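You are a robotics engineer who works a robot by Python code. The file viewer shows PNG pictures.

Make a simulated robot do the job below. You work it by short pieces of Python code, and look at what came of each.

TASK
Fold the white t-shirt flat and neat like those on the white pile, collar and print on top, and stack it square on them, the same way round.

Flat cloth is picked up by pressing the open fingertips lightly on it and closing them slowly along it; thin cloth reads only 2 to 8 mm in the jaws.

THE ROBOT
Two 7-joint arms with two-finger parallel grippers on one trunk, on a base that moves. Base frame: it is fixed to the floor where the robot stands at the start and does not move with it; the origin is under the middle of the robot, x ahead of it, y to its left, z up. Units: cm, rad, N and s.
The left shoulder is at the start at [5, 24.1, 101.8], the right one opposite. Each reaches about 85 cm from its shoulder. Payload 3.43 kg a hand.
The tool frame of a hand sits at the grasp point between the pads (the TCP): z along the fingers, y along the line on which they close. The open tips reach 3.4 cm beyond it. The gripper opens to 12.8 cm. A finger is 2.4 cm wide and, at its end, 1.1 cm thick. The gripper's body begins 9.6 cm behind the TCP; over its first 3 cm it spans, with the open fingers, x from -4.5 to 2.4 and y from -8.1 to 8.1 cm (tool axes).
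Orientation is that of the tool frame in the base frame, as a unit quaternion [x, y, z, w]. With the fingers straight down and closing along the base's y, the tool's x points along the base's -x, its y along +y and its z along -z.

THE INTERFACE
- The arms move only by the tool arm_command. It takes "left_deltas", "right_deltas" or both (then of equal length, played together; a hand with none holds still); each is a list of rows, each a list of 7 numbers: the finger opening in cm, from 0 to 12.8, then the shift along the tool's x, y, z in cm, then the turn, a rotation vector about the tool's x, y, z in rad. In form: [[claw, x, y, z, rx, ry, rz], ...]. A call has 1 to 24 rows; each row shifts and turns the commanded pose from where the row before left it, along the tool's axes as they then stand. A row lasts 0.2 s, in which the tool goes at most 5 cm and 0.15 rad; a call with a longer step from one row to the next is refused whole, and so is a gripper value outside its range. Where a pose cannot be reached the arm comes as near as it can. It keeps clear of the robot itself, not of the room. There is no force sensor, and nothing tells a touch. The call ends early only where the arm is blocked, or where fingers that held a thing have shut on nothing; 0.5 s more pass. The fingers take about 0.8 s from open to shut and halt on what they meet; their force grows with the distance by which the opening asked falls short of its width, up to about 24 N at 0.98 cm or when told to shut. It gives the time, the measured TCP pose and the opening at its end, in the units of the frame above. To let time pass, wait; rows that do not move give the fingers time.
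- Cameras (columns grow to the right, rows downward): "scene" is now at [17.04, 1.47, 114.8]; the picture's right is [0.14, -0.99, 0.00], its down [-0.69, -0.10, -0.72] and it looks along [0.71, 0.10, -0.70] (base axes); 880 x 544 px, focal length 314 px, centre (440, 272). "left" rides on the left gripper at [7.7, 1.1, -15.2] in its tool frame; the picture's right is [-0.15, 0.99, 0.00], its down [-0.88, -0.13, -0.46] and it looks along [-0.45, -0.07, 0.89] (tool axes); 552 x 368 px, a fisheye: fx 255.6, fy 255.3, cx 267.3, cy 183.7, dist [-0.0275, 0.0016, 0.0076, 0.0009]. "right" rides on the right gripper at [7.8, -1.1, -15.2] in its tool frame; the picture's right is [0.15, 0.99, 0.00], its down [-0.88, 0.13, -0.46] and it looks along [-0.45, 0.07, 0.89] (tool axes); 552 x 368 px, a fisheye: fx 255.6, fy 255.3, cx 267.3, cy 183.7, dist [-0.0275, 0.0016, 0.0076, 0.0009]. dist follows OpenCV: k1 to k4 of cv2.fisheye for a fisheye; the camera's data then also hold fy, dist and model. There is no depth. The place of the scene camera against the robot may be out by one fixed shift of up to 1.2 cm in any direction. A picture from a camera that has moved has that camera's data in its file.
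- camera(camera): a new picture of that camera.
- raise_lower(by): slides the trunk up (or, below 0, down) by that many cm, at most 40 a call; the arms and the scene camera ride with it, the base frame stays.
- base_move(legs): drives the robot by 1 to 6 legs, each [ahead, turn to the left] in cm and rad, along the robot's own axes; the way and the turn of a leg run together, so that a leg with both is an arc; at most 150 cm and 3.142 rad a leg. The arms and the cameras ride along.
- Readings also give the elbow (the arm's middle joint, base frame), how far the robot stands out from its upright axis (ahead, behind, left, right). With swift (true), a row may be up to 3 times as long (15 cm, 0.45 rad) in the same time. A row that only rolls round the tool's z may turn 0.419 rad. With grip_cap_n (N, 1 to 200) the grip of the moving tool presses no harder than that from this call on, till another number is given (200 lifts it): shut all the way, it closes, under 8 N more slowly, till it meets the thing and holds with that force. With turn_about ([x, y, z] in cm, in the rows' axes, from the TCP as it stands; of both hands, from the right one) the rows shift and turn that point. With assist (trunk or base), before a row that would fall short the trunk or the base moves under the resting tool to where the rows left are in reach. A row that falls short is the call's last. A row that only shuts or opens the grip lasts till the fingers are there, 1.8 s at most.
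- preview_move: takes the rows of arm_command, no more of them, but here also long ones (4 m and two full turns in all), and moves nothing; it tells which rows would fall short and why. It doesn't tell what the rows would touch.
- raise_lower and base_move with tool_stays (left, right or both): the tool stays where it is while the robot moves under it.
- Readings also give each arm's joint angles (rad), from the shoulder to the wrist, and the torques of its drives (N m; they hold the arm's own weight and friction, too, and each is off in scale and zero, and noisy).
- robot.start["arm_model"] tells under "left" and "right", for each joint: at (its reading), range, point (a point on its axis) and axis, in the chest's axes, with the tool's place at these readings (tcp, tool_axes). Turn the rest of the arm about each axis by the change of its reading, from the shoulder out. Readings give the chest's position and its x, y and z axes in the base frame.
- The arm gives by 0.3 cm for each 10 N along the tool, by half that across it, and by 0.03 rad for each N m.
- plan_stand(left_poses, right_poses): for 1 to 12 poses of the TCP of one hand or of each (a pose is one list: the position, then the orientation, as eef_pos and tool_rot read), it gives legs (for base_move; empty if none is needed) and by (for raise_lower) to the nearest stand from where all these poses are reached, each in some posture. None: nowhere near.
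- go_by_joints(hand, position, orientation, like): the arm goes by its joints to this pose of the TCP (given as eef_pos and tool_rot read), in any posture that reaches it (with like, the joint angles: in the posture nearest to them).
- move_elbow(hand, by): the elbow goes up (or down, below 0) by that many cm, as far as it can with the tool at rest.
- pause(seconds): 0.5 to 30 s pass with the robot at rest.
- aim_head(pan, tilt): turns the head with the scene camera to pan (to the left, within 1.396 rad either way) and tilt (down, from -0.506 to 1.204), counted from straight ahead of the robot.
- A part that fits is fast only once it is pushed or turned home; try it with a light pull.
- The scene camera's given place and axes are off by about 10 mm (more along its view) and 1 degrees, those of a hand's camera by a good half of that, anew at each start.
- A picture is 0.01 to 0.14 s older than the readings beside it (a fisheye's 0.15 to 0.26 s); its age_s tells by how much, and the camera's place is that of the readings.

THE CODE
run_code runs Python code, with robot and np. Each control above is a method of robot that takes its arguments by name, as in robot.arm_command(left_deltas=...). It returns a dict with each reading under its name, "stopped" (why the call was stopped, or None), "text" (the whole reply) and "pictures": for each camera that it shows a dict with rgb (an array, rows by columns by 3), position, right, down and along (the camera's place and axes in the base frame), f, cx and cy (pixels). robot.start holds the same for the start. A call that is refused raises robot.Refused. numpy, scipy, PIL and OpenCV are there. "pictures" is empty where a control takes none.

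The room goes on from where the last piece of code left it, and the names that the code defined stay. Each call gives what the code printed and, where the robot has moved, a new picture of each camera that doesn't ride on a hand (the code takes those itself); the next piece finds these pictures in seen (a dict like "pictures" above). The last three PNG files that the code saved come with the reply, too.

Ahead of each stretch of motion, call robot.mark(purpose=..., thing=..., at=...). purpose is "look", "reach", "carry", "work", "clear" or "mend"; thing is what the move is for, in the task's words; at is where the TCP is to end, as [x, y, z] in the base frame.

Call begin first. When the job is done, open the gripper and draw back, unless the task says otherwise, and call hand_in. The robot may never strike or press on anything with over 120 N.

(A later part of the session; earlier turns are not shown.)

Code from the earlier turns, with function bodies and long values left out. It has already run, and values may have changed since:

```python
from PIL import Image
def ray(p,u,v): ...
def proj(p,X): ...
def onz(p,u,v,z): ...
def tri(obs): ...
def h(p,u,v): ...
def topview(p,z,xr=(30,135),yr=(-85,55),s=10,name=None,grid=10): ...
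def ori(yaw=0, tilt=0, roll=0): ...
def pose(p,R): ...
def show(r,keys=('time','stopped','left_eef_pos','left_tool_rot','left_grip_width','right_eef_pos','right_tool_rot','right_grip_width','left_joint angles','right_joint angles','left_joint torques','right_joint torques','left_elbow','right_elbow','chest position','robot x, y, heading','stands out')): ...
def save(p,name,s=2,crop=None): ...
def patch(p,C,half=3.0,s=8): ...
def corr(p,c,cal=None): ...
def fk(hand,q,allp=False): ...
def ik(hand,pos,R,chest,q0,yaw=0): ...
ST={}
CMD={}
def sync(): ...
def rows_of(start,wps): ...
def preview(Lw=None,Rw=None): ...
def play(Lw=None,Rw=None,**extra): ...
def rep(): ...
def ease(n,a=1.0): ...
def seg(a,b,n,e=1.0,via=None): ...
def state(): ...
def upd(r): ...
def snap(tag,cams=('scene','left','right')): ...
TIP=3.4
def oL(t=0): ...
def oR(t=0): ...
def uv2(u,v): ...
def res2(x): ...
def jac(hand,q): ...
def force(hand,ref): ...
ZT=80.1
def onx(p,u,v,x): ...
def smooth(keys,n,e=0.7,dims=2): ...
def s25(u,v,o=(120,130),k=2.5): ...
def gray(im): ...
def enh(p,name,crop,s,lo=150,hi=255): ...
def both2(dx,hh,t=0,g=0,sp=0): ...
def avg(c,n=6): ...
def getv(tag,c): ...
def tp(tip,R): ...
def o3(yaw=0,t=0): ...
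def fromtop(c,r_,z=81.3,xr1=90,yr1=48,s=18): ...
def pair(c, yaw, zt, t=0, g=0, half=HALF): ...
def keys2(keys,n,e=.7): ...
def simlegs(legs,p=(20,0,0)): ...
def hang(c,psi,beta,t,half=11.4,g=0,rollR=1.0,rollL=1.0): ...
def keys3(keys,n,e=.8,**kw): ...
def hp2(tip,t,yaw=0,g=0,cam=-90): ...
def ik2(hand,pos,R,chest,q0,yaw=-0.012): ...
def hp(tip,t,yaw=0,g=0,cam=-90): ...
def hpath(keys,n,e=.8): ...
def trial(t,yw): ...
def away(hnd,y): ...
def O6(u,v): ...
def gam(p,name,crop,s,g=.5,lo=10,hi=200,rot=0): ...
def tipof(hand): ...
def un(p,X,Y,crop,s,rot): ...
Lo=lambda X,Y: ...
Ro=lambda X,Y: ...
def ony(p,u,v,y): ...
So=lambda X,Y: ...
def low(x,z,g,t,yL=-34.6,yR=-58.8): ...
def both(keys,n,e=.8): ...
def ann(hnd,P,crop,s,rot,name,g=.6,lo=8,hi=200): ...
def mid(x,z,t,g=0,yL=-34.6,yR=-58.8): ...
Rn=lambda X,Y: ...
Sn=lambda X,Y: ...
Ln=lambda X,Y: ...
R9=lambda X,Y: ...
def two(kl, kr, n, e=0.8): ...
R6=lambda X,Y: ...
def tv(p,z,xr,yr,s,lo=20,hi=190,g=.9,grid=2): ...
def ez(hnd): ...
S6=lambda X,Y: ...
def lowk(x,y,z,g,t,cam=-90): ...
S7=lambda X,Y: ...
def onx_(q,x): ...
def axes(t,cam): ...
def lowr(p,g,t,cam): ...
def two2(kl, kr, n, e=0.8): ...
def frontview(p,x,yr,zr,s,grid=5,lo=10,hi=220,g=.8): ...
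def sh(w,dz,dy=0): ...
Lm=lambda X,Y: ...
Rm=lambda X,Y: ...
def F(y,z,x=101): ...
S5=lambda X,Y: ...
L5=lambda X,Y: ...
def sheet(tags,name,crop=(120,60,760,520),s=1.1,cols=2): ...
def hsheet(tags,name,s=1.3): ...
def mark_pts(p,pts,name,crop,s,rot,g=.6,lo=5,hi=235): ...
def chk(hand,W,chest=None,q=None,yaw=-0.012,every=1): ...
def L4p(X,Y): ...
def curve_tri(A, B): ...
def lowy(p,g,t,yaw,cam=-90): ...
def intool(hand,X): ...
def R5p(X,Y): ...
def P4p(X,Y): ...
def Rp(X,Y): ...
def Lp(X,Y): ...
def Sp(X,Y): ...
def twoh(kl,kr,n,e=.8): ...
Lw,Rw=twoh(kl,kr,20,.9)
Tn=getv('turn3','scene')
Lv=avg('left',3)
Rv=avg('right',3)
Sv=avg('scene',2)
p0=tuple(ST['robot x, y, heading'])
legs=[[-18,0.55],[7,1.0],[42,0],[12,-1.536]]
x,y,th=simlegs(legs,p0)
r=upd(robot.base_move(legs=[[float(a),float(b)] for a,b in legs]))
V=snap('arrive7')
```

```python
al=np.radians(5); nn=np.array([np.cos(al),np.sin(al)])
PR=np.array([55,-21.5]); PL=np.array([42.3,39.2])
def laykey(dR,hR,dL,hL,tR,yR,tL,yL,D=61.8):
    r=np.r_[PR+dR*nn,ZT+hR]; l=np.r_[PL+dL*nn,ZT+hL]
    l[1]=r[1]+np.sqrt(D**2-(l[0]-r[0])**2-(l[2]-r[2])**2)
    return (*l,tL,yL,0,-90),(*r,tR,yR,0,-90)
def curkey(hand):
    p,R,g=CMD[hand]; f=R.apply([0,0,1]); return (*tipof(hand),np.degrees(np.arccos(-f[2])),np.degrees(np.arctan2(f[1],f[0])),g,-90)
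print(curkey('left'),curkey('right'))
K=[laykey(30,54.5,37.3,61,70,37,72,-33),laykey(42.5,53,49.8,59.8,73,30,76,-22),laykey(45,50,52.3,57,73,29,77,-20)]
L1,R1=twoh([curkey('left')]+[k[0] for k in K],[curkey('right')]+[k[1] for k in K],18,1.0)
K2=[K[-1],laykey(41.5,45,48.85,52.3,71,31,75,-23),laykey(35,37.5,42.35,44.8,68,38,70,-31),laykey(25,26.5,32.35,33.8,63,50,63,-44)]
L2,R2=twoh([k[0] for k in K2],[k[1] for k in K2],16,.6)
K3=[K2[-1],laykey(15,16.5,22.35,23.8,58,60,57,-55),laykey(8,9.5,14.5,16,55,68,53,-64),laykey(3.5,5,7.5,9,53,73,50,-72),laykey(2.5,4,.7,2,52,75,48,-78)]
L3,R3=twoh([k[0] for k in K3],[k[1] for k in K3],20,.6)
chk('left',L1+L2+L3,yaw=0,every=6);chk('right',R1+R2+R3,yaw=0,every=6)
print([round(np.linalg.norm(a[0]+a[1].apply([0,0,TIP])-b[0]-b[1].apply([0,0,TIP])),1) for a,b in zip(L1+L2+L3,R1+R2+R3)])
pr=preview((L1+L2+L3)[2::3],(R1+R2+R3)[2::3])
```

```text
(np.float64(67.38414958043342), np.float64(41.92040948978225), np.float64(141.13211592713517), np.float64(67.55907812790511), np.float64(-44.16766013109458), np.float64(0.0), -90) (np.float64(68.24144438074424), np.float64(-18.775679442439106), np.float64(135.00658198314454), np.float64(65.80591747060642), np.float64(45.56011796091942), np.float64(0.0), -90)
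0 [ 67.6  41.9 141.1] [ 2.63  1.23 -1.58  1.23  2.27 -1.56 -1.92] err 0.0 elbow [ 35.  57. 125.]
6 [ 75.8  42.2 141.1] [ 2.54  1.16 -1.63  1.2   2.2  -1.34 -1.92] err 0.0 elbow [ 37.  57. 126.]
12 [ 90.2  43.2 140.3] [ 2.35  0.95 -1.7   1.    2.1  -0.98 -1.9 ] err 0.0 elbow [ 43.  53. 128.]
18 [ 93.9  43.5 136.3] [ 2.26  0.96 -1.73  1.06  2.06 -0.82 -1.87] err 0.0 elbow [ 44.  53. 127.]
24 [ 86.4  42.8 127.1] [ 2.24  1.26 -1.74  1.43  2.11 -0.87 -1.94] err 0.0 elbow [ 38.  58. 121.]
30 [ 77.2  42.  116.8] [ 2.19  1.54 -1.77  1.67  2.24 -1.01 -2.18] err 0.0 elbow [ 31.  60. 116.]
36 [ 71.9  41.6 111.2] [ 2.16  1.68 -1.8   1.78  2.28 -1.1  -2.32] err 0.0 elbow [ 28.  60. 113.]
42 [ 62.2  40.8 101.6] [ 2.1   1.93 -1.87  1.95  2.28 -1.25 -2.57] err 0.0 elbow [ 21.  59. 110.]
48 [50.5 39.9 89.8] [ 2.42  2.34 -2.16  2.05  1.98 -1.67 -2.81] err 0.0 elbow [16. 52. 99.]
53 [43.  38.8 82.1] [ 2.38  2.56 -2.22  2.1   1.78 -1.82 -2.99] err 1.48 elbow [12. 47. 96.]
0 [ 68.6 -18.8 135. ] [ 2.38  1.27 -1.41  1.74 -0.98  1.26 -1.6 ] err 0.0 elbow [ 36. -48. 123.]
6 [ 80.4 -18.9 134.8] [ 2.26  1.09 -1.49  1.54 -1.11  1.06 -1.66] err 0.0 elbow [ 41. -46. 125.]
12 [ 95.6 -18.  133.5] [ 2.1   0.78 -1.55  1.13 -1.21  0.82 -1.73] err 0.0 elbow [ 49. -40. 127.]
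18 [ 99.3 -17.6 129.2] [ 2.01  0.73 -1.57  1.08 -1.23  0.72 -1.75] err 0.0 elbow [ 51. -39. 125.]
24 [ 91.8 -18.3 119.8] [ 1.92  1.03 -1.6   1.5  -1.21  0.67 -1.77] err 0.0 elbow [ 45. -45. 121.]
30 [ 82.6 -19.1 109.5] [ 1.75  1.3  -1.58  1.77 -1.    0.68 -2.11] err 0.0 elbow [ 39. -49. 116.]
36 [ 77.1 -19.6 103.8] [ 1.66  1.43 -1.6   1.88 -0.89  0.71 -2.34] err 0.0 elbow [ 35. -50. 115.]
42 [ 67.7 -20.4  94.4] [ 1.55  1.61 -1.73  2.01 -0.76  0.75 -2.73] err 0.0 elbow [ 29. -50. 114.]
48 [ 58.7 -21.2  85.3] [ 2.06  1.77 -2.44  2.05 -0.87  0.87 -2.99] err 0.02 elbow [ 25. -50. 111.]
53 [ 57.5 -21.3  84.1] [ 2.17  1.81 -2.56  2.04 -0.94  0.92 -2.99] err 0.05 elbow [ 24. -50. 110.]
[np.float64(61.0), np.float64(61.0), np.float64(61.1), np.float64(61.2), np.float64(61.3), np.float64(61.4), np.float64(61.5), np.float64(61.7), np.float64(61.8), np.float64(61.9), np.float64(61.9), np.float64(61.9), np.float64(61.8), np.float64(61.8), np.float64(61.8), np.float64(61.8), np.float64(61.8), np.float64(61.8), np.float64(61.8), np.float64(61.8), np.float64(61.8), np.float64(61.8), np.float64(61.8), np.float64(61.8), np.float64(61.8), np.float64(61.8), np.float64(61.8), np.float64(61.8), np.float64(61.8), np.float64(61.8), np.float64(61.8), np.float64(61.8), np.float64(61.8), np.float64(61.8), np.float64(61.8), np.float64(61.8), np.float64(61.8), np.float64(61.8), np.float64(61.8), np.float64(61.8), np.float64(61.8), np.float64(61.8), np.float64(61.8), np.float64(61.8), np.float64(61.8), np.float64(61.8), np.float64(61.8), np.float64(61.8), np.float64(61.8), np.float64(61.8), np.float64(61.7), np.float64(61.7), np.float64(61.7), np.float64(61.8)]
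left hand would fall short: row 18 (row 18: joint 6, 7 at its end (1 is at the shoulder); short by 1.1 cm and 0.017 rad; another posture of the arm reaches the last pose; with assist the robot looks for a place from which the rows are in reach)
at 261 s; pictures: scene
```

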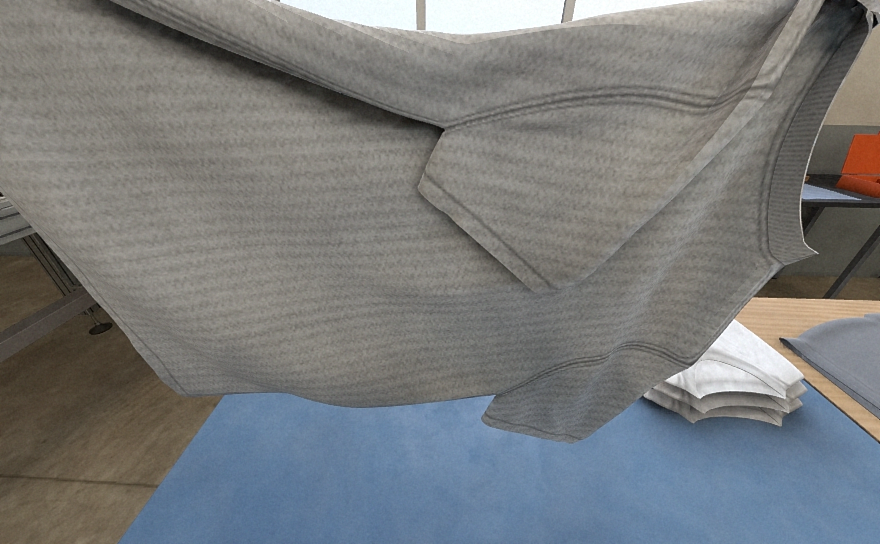

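```python
def laykey(dR,hR,dL,hL,tR,yR,tL,yL,cL=-90,cR=-90,D=61.8):
    r=np.r_[PR+dR*nn,ZT+hR]; l=np.r_[PL+dL*nn,ZT+hL]
    l[1]=r[1]+np.sqrt(D**2-(l[0]-r[0])**2-(l[2]-r[2])**2)
    return (*l,tL,yL,0,cL),(*r,tR,yR,0,cR)
K2=[K[-1],laykey(41.5,45,48.85,52.3,71,31,75,-23),laykey(35,37.5,42.35,44.8,68,37,70,-30,-87),laykey(25,26.5,32.35,33.8,62,45,62,-42,-78)]
L2,R2=twoh([k[0] for k in K2],[k[1] for k in K2],16,.6)
K3=[K2[-1],laykey(15,16.5,22.35,23.8,57,50,55,-52,-68,-92),laykey(8,9.5,14.5,16,54,53,50,-60,-58,-95),laykey(3.5,5,7.5,9,52,55,46,-67,-50,-98),laykey(2.5,4,.7,2,51,56,43,-72,-45,-100)]
L3,R3=twoh([k[0] for k in K3],[k[1] for k in K3],20,.6)
q=chk('left',L1+L2,yaw=0,every=60); chk('left',L3,q=q,yaw=0,every=6); q=chk('right',R1+R2,yaw=0,every=60); chk('right',R3,q=q,yaw=0,every=6)
pr=preview((L1+L2+L3)[2::3],(R1+R2+R3)[2::3])
```

```text
0 [ 67.6  41.9 141.1] [ 2.63  1.23 -1.58  1.23  2.27 -1.56 -1.92] err 0.0 elbow [ 35.  57. 125.]
33 [ 74.5  41.8 113.9] [ 2.2   1.62 -1.79  1.75  2.21 -1.06 -1.98] err 0.0 elbow [ 29.  60. 115.]
0 [ 73.9  41.7 113.2] [ 2.2   1.63 -1.8   1.77  2.21 -1.07 -1.98] err 0.0 elbow [ 29.  60. 114.]
6 [ 65.8  41.  105.2] [ 2.15  1.85 -1.83  1.94  2.21 -1.19 -2.01] err 0.0 elbow [ 23.  59. 111.]
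12 [54.4 40.2 93.7] [ 2.01  2.14 -1.92  2.11  2.15 -1.32 -2.1 ] err 0.0 elbow [ 15.  56. 108.]
18 [44.  39.  83.1] [ 1.62  2.28 -2.04  2.19  2.1  -1.14 -2.39] err 0.0 elbow [ 10.  54. 113.]
19 [43.  38.8 82.1] [ 1.56  2.27 -2.05  2.19  2.1  -1.09 -2.43] err 0.0 elbow [ 10.  54. 114.]
0 [ 68.6 -18.8 135. ] [ 2.38  1.27 -1.41  1.74 -0.98  1.26 -1.6 ] err 0.0 elbow [ 36. -48. 123.]
33 [ 79.9 -19.3 106.6] [ 1.77  1.38 -1.65  1.9  -1.11  0.64 -2.01] err 0.0 elbow [ 36. -49. 116.]
0 [ 79.2 -19.4 105.9] [ 1.76  1.4  -1.65  1.92 -1.1   0.64 -2.03] err 0.0 elbow [ 36. -50. 116.]
6 [ 71.2 -20.1  97.8] [ 1.66  1.61 -1.74  2.12 -1.08  0.6  -2.19] err 0.0 elbow [ 29. -50. 114.]
12 [ 61.1 -21.   87.7] [ 1.54  1.83 -1.97  2.27 -1.03  0.51 -2.5 ] err 0.0 elbow [ 22. -50. 114.]
18 [ 57.5 -21.3  84.1] [ 1.5   1.88 -2.06  2.28 -1.02  0.49 -2.59] err 0.0 elbow [ 21. -49. 114.]
19 [ 57.5 -21.3  84.1] [ 1.5   1.87 -2.06  2.28 -1.02  0.49 -2.58] err 0.0 elbow [ 21. -49. 114.]
every row is in reach
at 261 s; pictures: scene
```

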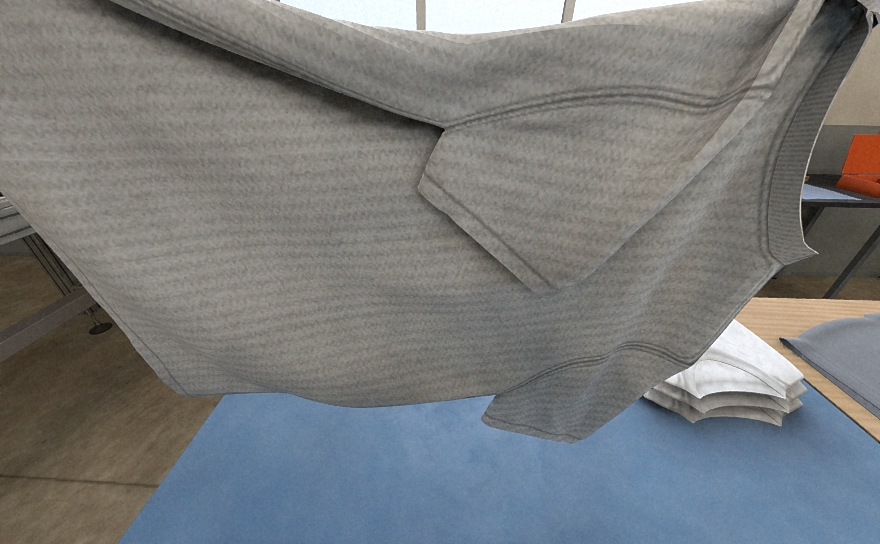

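```python
robot.mark(purpose='work',thing='white t-shirt (lay it out flat, print up)',at=[float(v) for v in R3[-1][0]])
upd(robot.aim_head(pan=0.0,tilt=0.92))
play(L1,R1); play(L2,R2); rep()
V=snap('lay7a'); gam(V['left'],'l.png',(0,0,552,368),2,g=.7,lo=5,hi=245,rot=90); gam(V['right'],'r.png',(0,0,552,368),2,g=.7,lo=5,hi=245,rot=90)
```

```text
left pos [ 72.29  43.78 115.49] err [-0.01 -0.04 -0.01] roterr(deg) [0.04 0.07 0.06] grip 0.12
   q [2.124, 1.616, -1.717, 1.758, 2.213, -1.052, -1.977] tau [7.48, -5.81, 5.85, -0.49, 0.4, 0.86, -0.05] elbow [29.3, 60.0, 114.7]
right pos [ 77.86 -21.51 108.26] err [ 0.08 -0.07  0.06] roterr(deg) [ 0.14 -0.09 -0.15] grip 0.35
   q [1.731, 1.384, -1.6, 1.904, -1.117, 0.646, -2.005] tau [7.95, -1.75, 7.67, -0.77, 0.34, -0.84, -0.18] elbow [36.2, -49.4, 115.8]
t 270.6 chest [23.62, 4.8, 114.67]
at 272 s; pictures: scene, l.png, r.png
```

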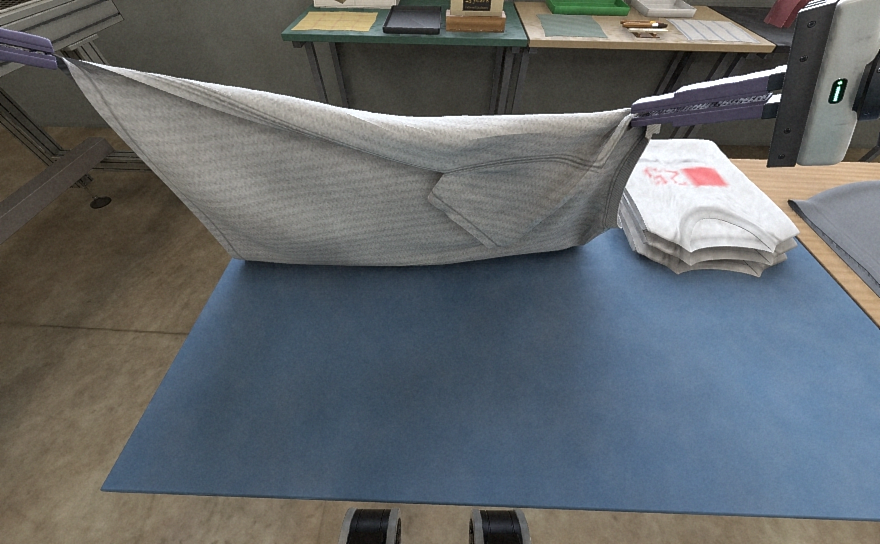

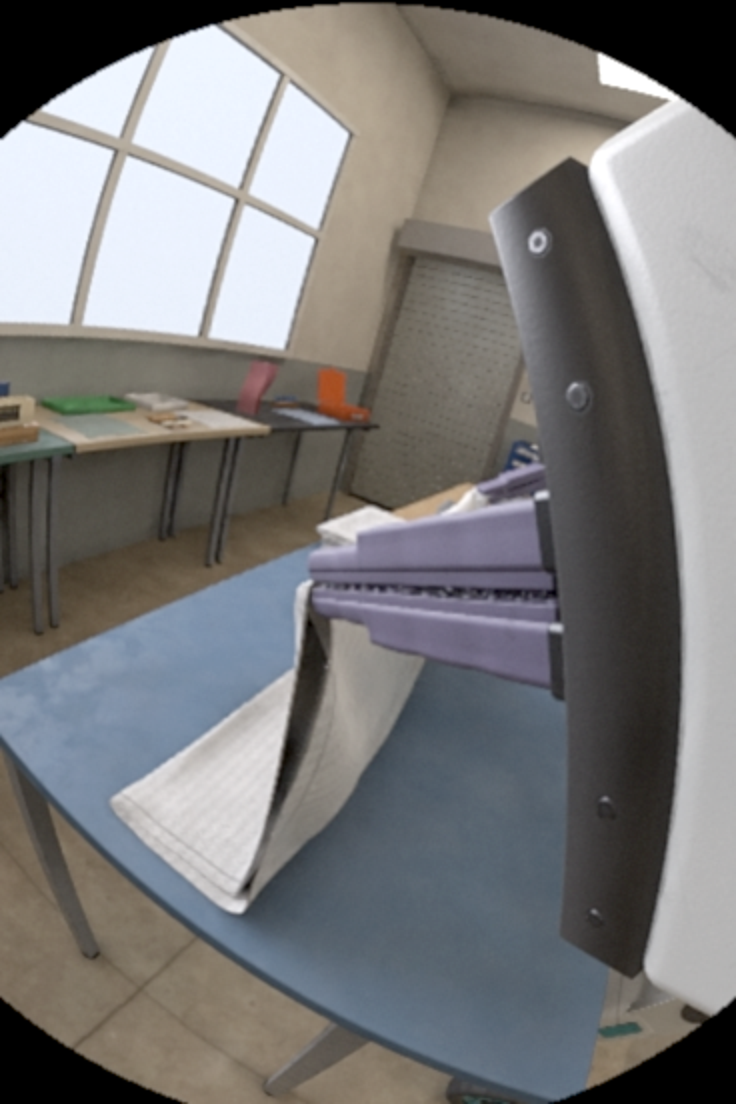

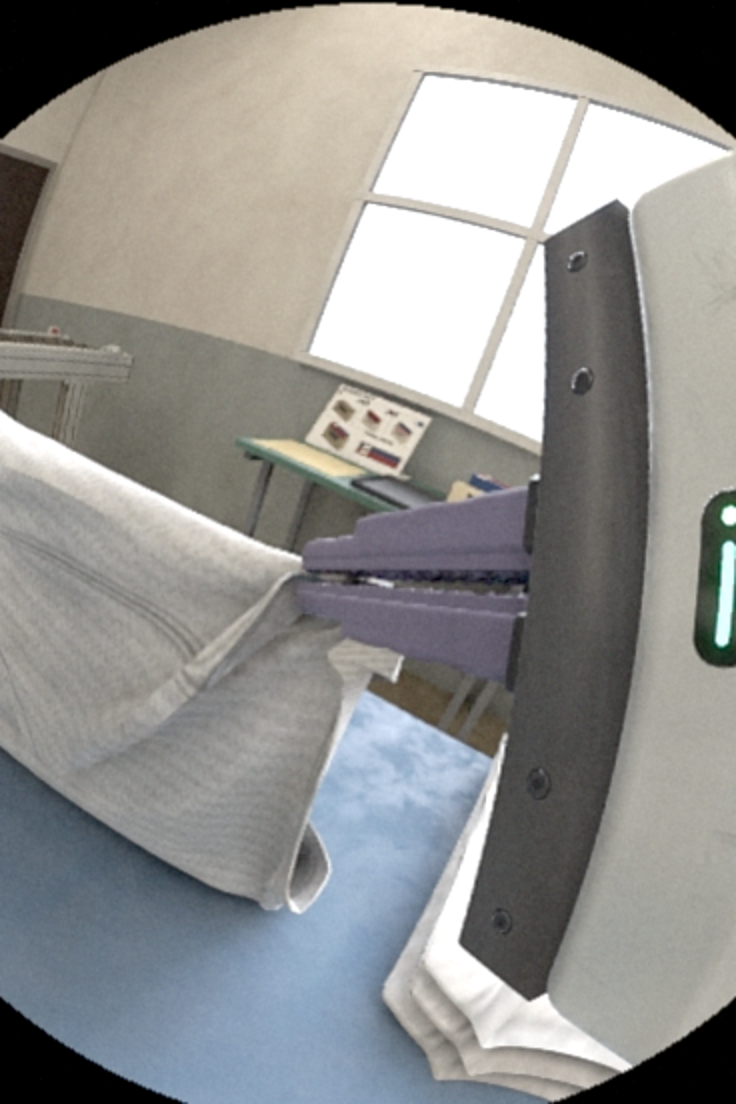

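```python
play(L3,R3); rep()
V=snap('lay7b'); gam(V['left'],'l.png',(0,0,552,368),2,g=.9,lo=5,hi=255,rot=90); gam(V['right'],'r.png',(0,0,552,368),2,g=.9,lo=5,hi=255,rot=90)
Sv=avg('scene',3); topview(Sv,80.6,name='top.png',xr=(36,112),yr=(-40,50),s=14,grid=5);
```

```text
left pos [42.26 41.04 84.57] err [-0.02  0.07 -0.02] roterr(deg) [-0.1   0.   -0.01] grip 0.12
   q [1.801, 2.368, -2.124, 2.187, 1.979, -1.265, -2.346] tau [-3.28, -1.58, 4.09, 1.98, 0.65, -0.14, -0.01] elbow [8.4, 51.8, 108.9]
right pos [ 56.12 -23.56  86.31] err [ 0.11 -0.09  0.07] roterr(deg) [0.22 0.02 0.2 ] grip 0.35
   q [1.457, 1.866, -2.025, 2.269, -0.99, 0.483, -2.609] tau [0.76, 0.37, 4.91, 2.36, 0.47, -0.2, -0.12] elbow [21.3, -49.5, 114.6]
t 276.2 chest [23.61, 4.8, 114.66]
at 276 s; pictures: scene, l.png, r.png, top.png
```

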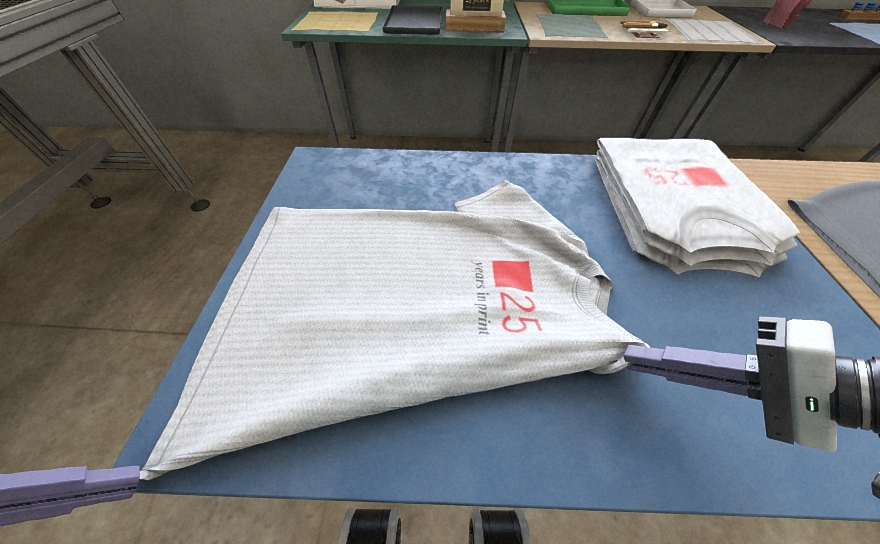

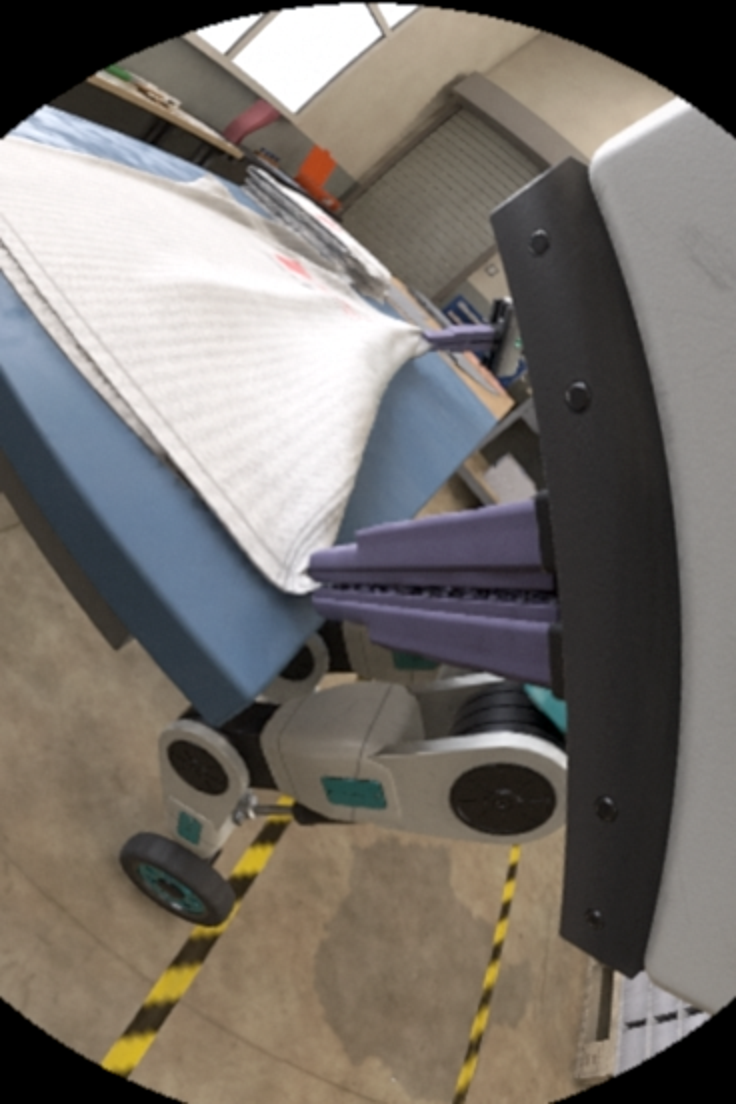

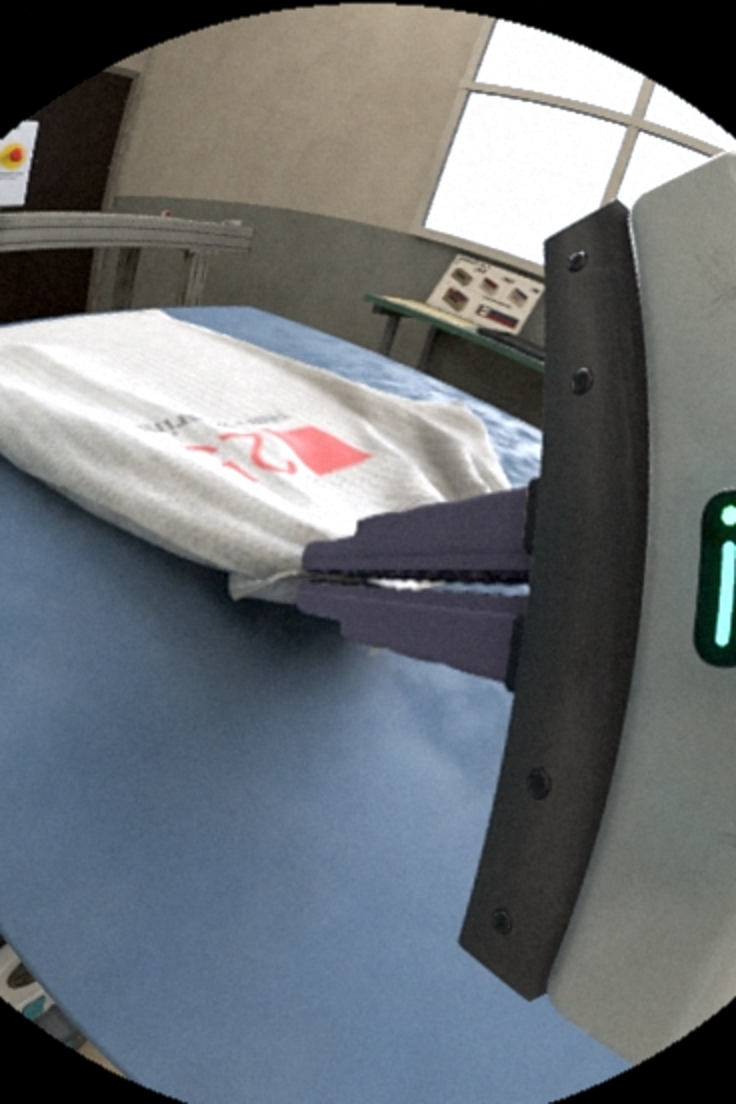

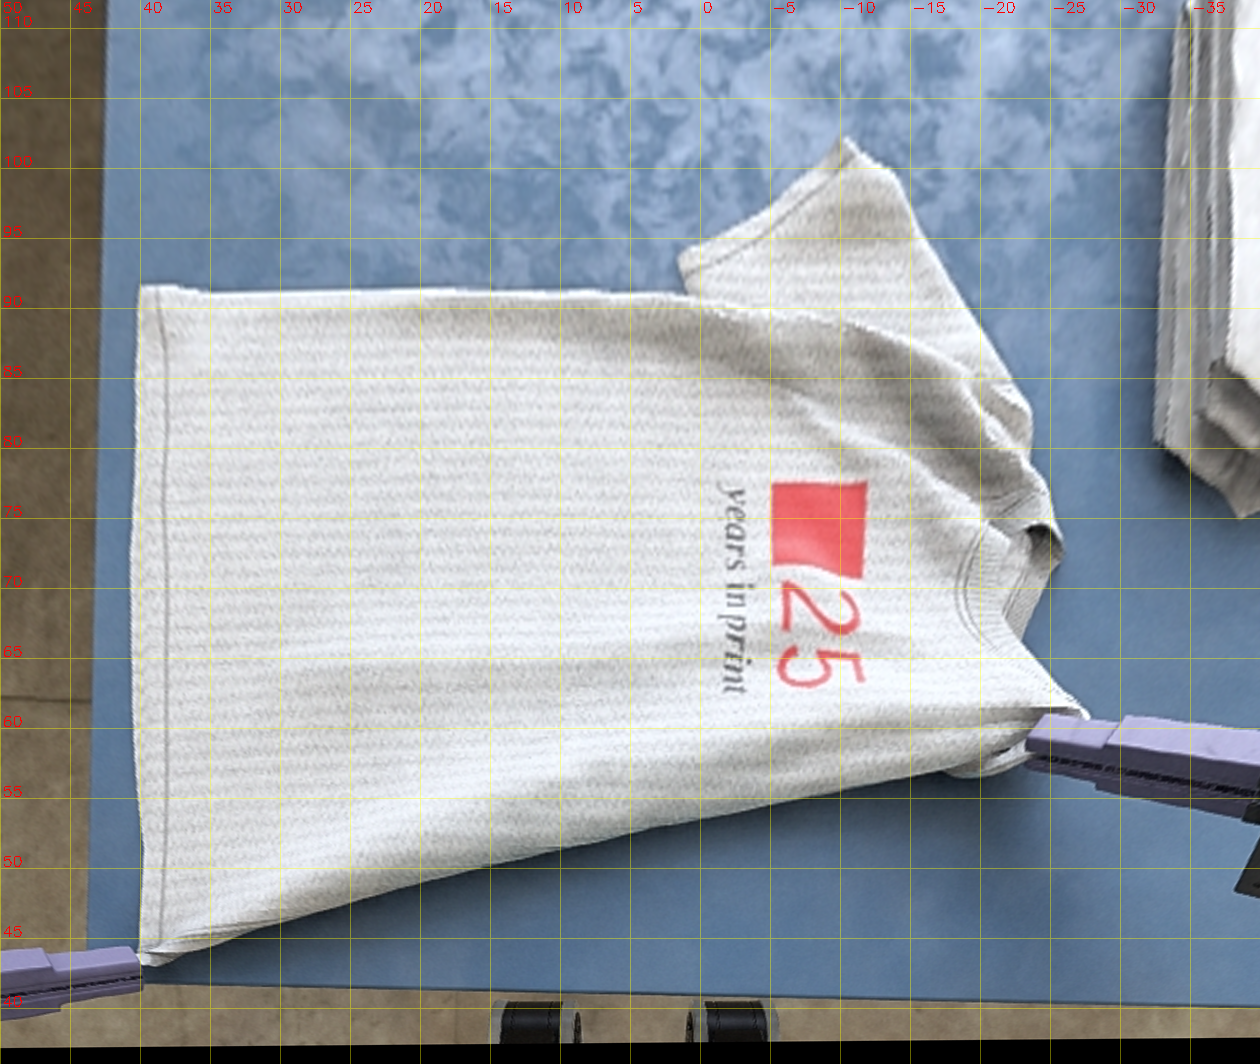

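```python
kl=[(43,38.8,82.1,43,-72,0,-45),(43,39.6,82.6,42,-72,2.5,-45),(45.5,40.5,85.5,32,-72,4.5,-38),(52,39.2,85.5,9,-72,5.5,-23),(55,38.4,83,0,-72,5.5,-18),(55,38.4,ZT+.8,0,-72,5.5,-18)]
Lw=[hp((43,38.85,82.1),43,-72,2.0,-45)]*1+hpath(kl,17,.8)[0:]
Lw=[(p,R,max(g,2.0)) for p,R,g in Lw]
chk('left',Lw,yaw=0,every=5)
pr=preview(Lw)
if 'every row is in reach' in pr['text']:
    robot.mark(purpose='reach',thing='white t-shirt (near fold line at the hem)',at=[55,38.4,84.3])
    play(Lw); rep(); REF=dict(ST)
    V=snap('hover8'); gam(V['left'],'l.png',(100,0,450,300),3,g=1.2,lo=5,hi=255,rot=0)
    Sv=avg('scene',3); topview(Sv,80.6,name='top.png',xr=(36,112),yr=(-40,50),s=14,grid=5);
```

```text
0 [43.  38.8 82.1] [ 1.62  2.3  -2.07  2.19  2.07 -1.13 -2.41] err 0.0 elbow [  9.  53. 113.]
5 [45.  40.5 85.3] [ 1.44  2.22 -1.78  2.28  2.04 -1.12 -2.1 ] err 0.0 elbow [ 12.  55. 116.]
10 [50.8 39.5 85.5] [ 1.38  1.83 -1.52  2.39  1.65 -1.27 -1.17] err 0.0 elbow [ 23.  59. 116.]
15 [55.  38.4 82.3] [ 1.34  1.46 -1.54  2.3   1.42 -1.44 -0.72] err 0.0 elbow [ 34.  59. 113.]
17 [55.  38.4 80.9] [ 1.31  1.45 -1.56  2.29  1.38 -1.41 -0.71] err 0.0 elbow [ 34.  59. 113.]
every row is in reach
left pos [54.93 38.45 84.32] err [-0.07  0.05  0.02] roterr(deg) [-0.08  0.08  0.  ] grip 5.31
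   q [1.518, 1.45, -1.78, 2.292, 1.393, -1.381, -0.712] tau [7.13, 1.72, 4.38, 1.32, -0.12, 0.07, -0.07] elbow [34.3, 59.4, 114.0]
right pos [ 56.12 -23.55  86.32] err [ 0.11 -0.08  0.08] roterr(deg) [0.22 0.02 0.2 ] grip 0.35
   q [1.457, 1.866, -2.025, 2.269, -0.99, 0.483, -2.609] tau [1.0, 0.69, 5.3, 2.15, 0.47, -0.21, -0.13] elbow [21.3, -49.5, 114.6]
t 280.6 chest [23.61, 4.8, 114.66]
at 281 s; pictures: scene, l.png, top.png
```

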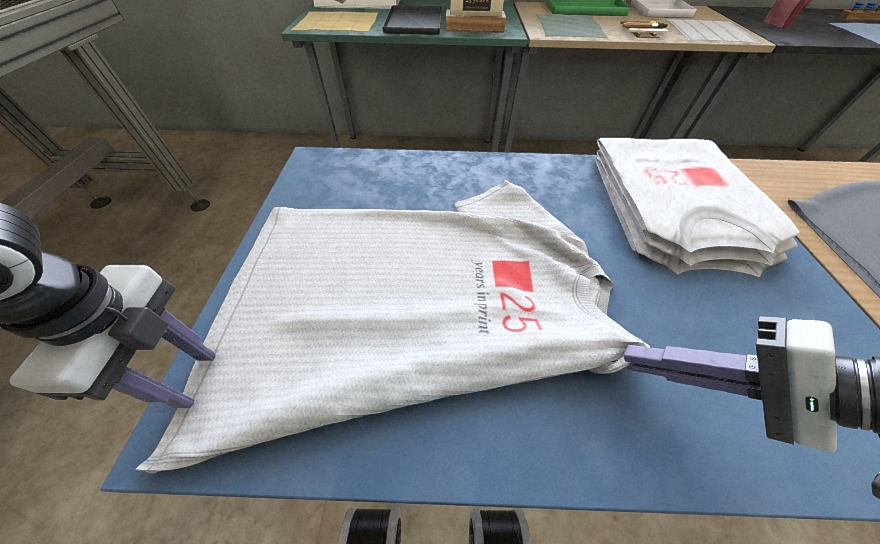

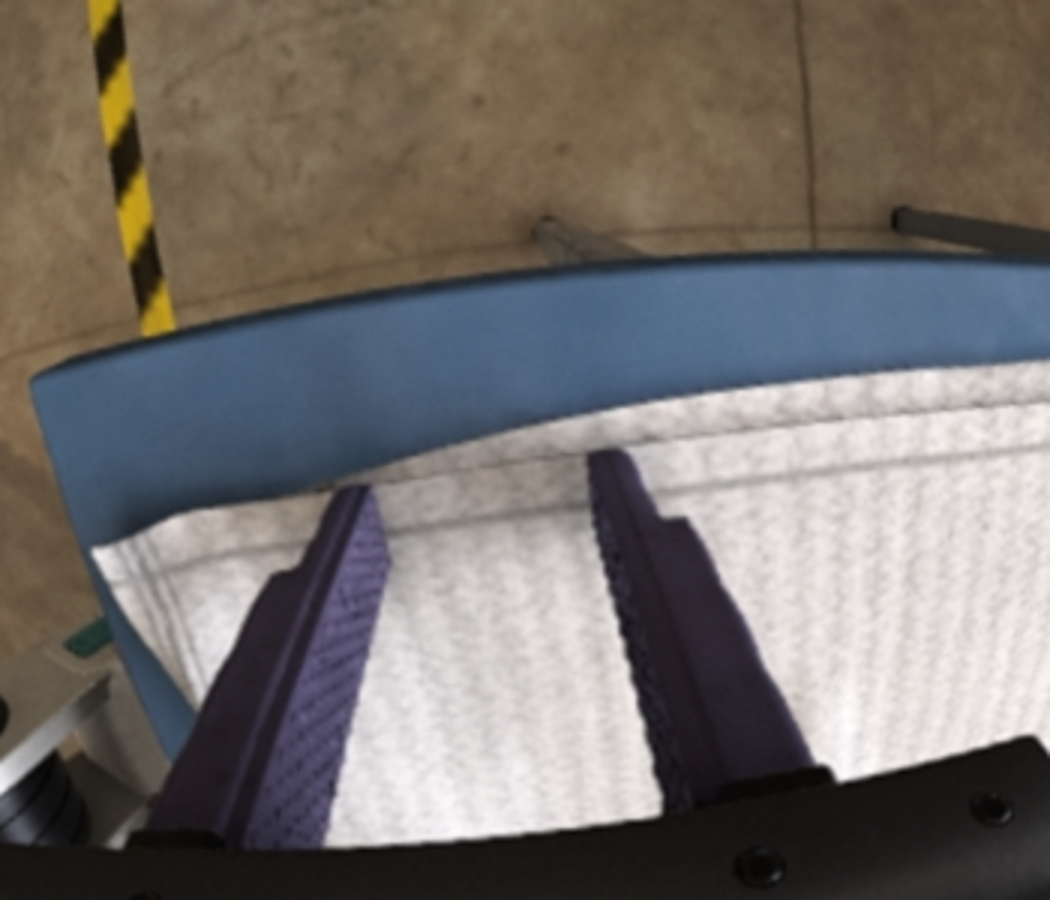

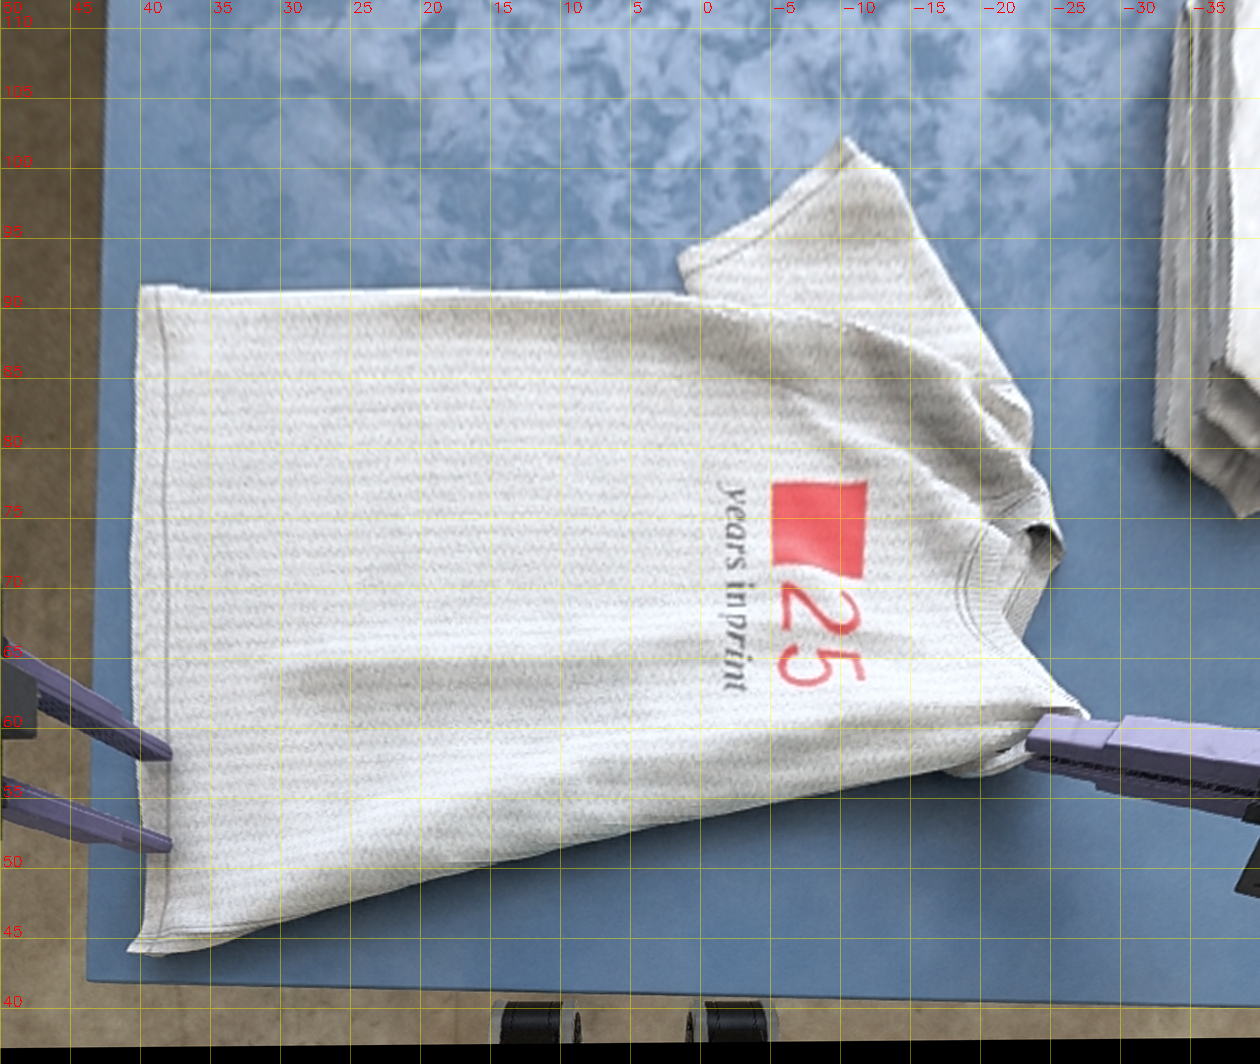

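```python
def vL(x,y,hh,g,t=0,yaw=0,cam=-90): return hp((x,y,ZT+hh),t,yaw,g,cam)
print(np.degrees((vL(55,38,0,0)[1]*CMD['left'][1].inv()).as_rotvec()))
play([vL(55,38.0,.5,5.5),vL(55,37.8,.15,5.5),vL(55,37.8,-.1,5.5)]); f=force('left',REF); print(f,ez('left'))
if 2.5<f[2]<14 or ez('left')>0.1:
    robot.mark(purpose='work',thing='white t-shirt (pinch the near fold line at the hem)',at=[57.3,37.8,83.4])
    gs=list(np.linspace(5.5,0,13)[1:])
    play([vL(55+(5.5-g)/2*.85,37.8,-.12,g) for g in gs]); rep(); print(force('left',REF))
V=snap('pinch8'); gam(V['left'],'l.png',(100,0,450,300),3,g=1.2,lo=5,hi=255,rot=0); save(V['scene'],'s.png',4,(100,280,340,500))
```

```text
[0. 0. 0.]
[-2.68  3.09 11.19] 0.269999999999996
left pos [57.17 37.78 83.68] err [-0.17 -0.02  0.3 ] roterr(deg) [-0.    0.16 -0.16] grip 0.62
   q [1.534, 1.365, -1.806, 2.213, 1.401, -1.361, -0.705] tau [6.07, 0.42, 3.32, 0.03, -0.38, 0.29, -0.13] elbow [36.9, 58.8, 113.9]
right pos [ 56.08 -23.58  86.32] err [ 0.07 -0.11  0.08] roterr(deg) [0.27 0.01 0.17] grip 0.35
   q [1.457, 1.866, -2.025, 2.269, -0.99, 0.483, -2.609] tau [1.04, 0.61, 5.36, 2.17, 0.48, -0.18, -0.13] elbow [21.3, -49.5, 114.6]
t 284.3 chest [23.56, 4.75, 114.66]
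[-4.03  1.16  8.6 ]
at 284 s; pictures: scene, l.png, s.png
```

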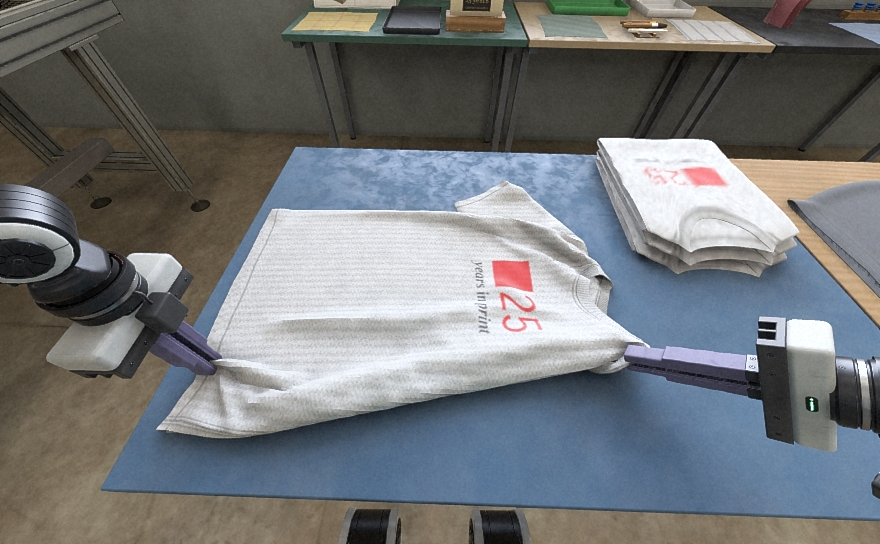

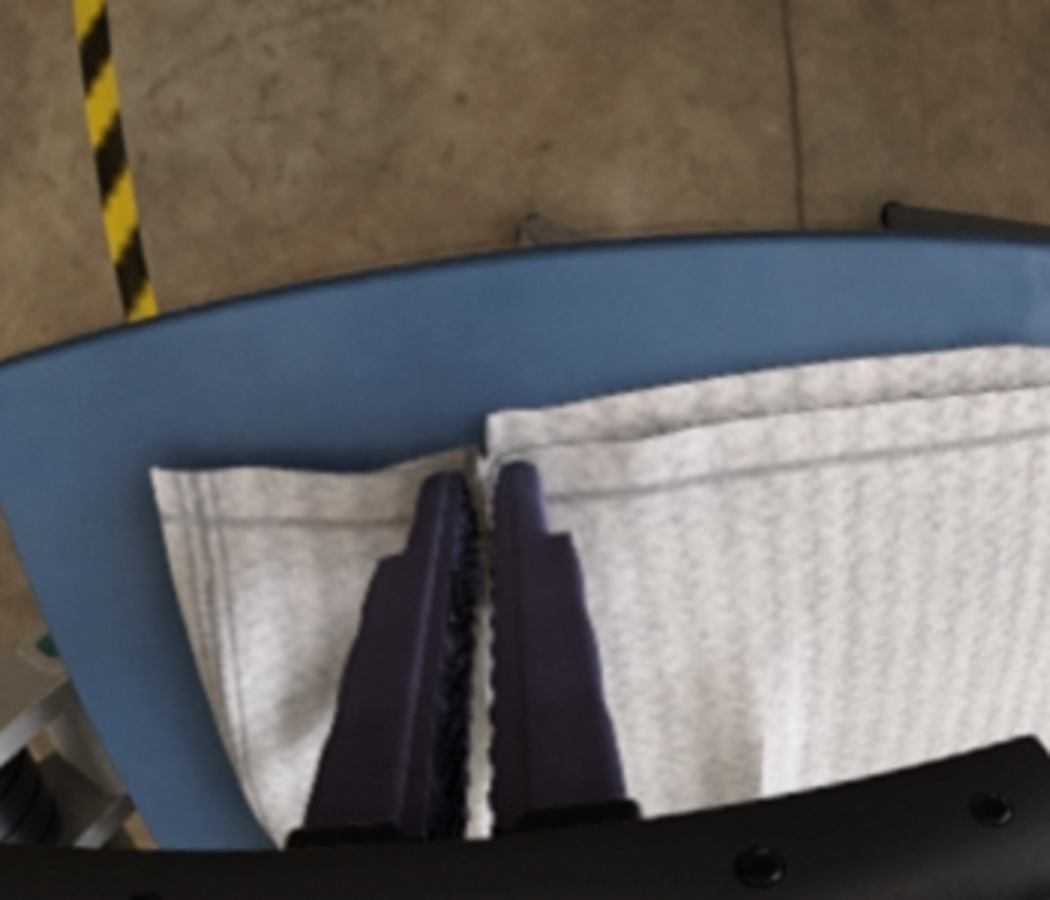

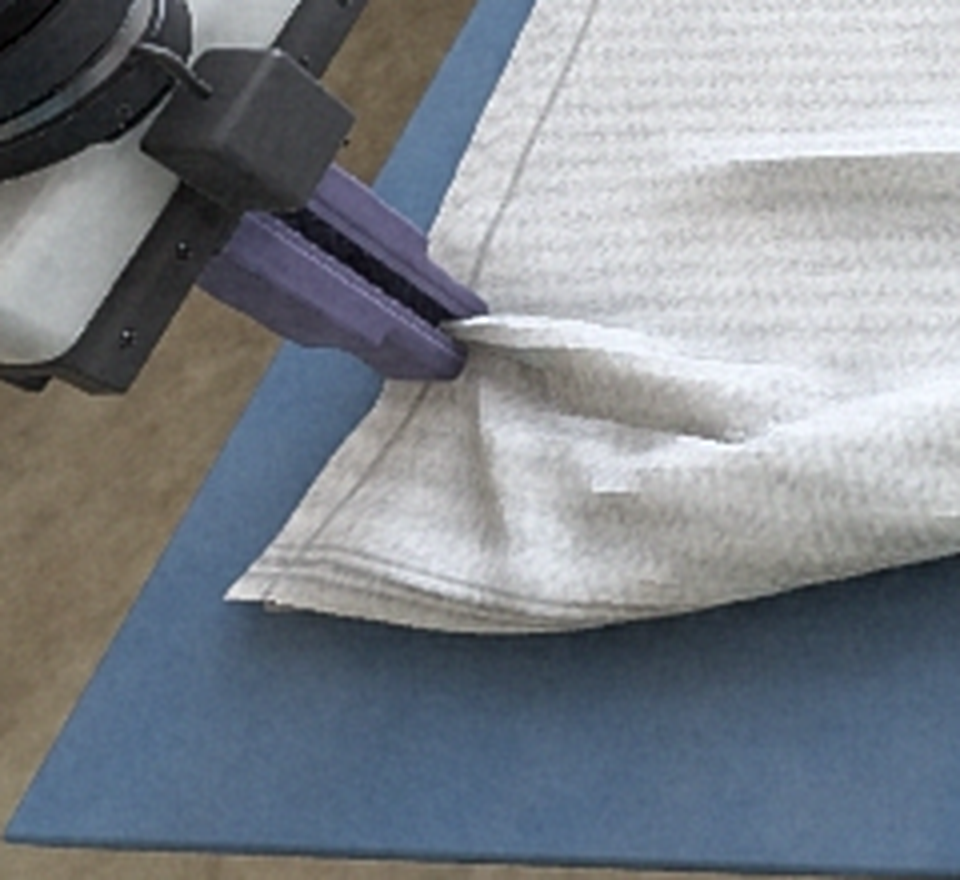

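```python
kl=[(57.34,37.8,ZT-.12,0,0,0,-90),(57.8,37.8,ZT+2,0,0,0,-90),(60.5,37.9,ZT+7.5,2,0,0,-90),(66.5,38,ZT+16,5,0,0,-90),(72.5,38,ZT+23,7,0,0,-90),(74,38,ZT+25,8,0,0,-90)]
kr=[(57.5,-21.3,ZT+4,51,56,0,-100),(58,-21.3,ZT+5.2,51,56,0,-100),(60.5,-21.4,ZT+9.7,53,57,0,-98),(66.5,-21.5,ZT+18,56,58,0,-95),(72.5,-21.5,ZT+25,59,60,0,-92),(74,-21.5,ZT+27,60,60,0,-92)]
Lw,Rw=twoh(kl,kr,18,.9)
pr=preview(Lw,Rw)
if 'every row is in reach' in pr['text']:
    robot.mark(purpose='work',thing='white t-shirt (fold the near side under)',at=[float(v) for v in Lw[-1][0]])
    play(Lw,Rw); rep()
    V=snap('lift8'); gam(V['left'],'l.png',(0,0,552,368),2,g=1.0,lo=5,hi=255,rot=0); gam(V['right'],'r.png',(0,0,552,368),2,g=.8,lo=5,hi=255,rot=90)
    Sv=avg('scene',2); Image.fromarray(frontview(Sv,73.5,(-32,45),(76,114),17)).save('f.png')
```

```text
every row is in reach
left pos [ 73.43  37.95 108.44] err [-0.1  -0.05 -0.03] roterr(deg) [ 0.02  0.05 -0.24] grip 0.55
   q [1.955, 0.972, -1.56, 1.576, 1.714, -1.782, -0.953] tau [13.18, -1.5, 5.68, -0.77, -0.17, 0.02, -0.09] elbow [46.4, 53.4, 121.8]
right pos [ 72.53 -24.15 108.76] err [ 0.   -0.1  -0.04] roterr(deg) [-0.33 -0.06  0.02] grip 0.35
   q [1.726, 1.464, -1.55, 1.805, -0.77, 0.965, -2.423] tau [6.26, -1.37, 7.22, -0.3, 0.79, -0.7, -0.13] elbow [33.8, -49.9, 115.5]
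t 288.9 chest [23.61, 4.8, 114.65]
at 289 s; pictures: scene, l.png, r.png, f.png
```

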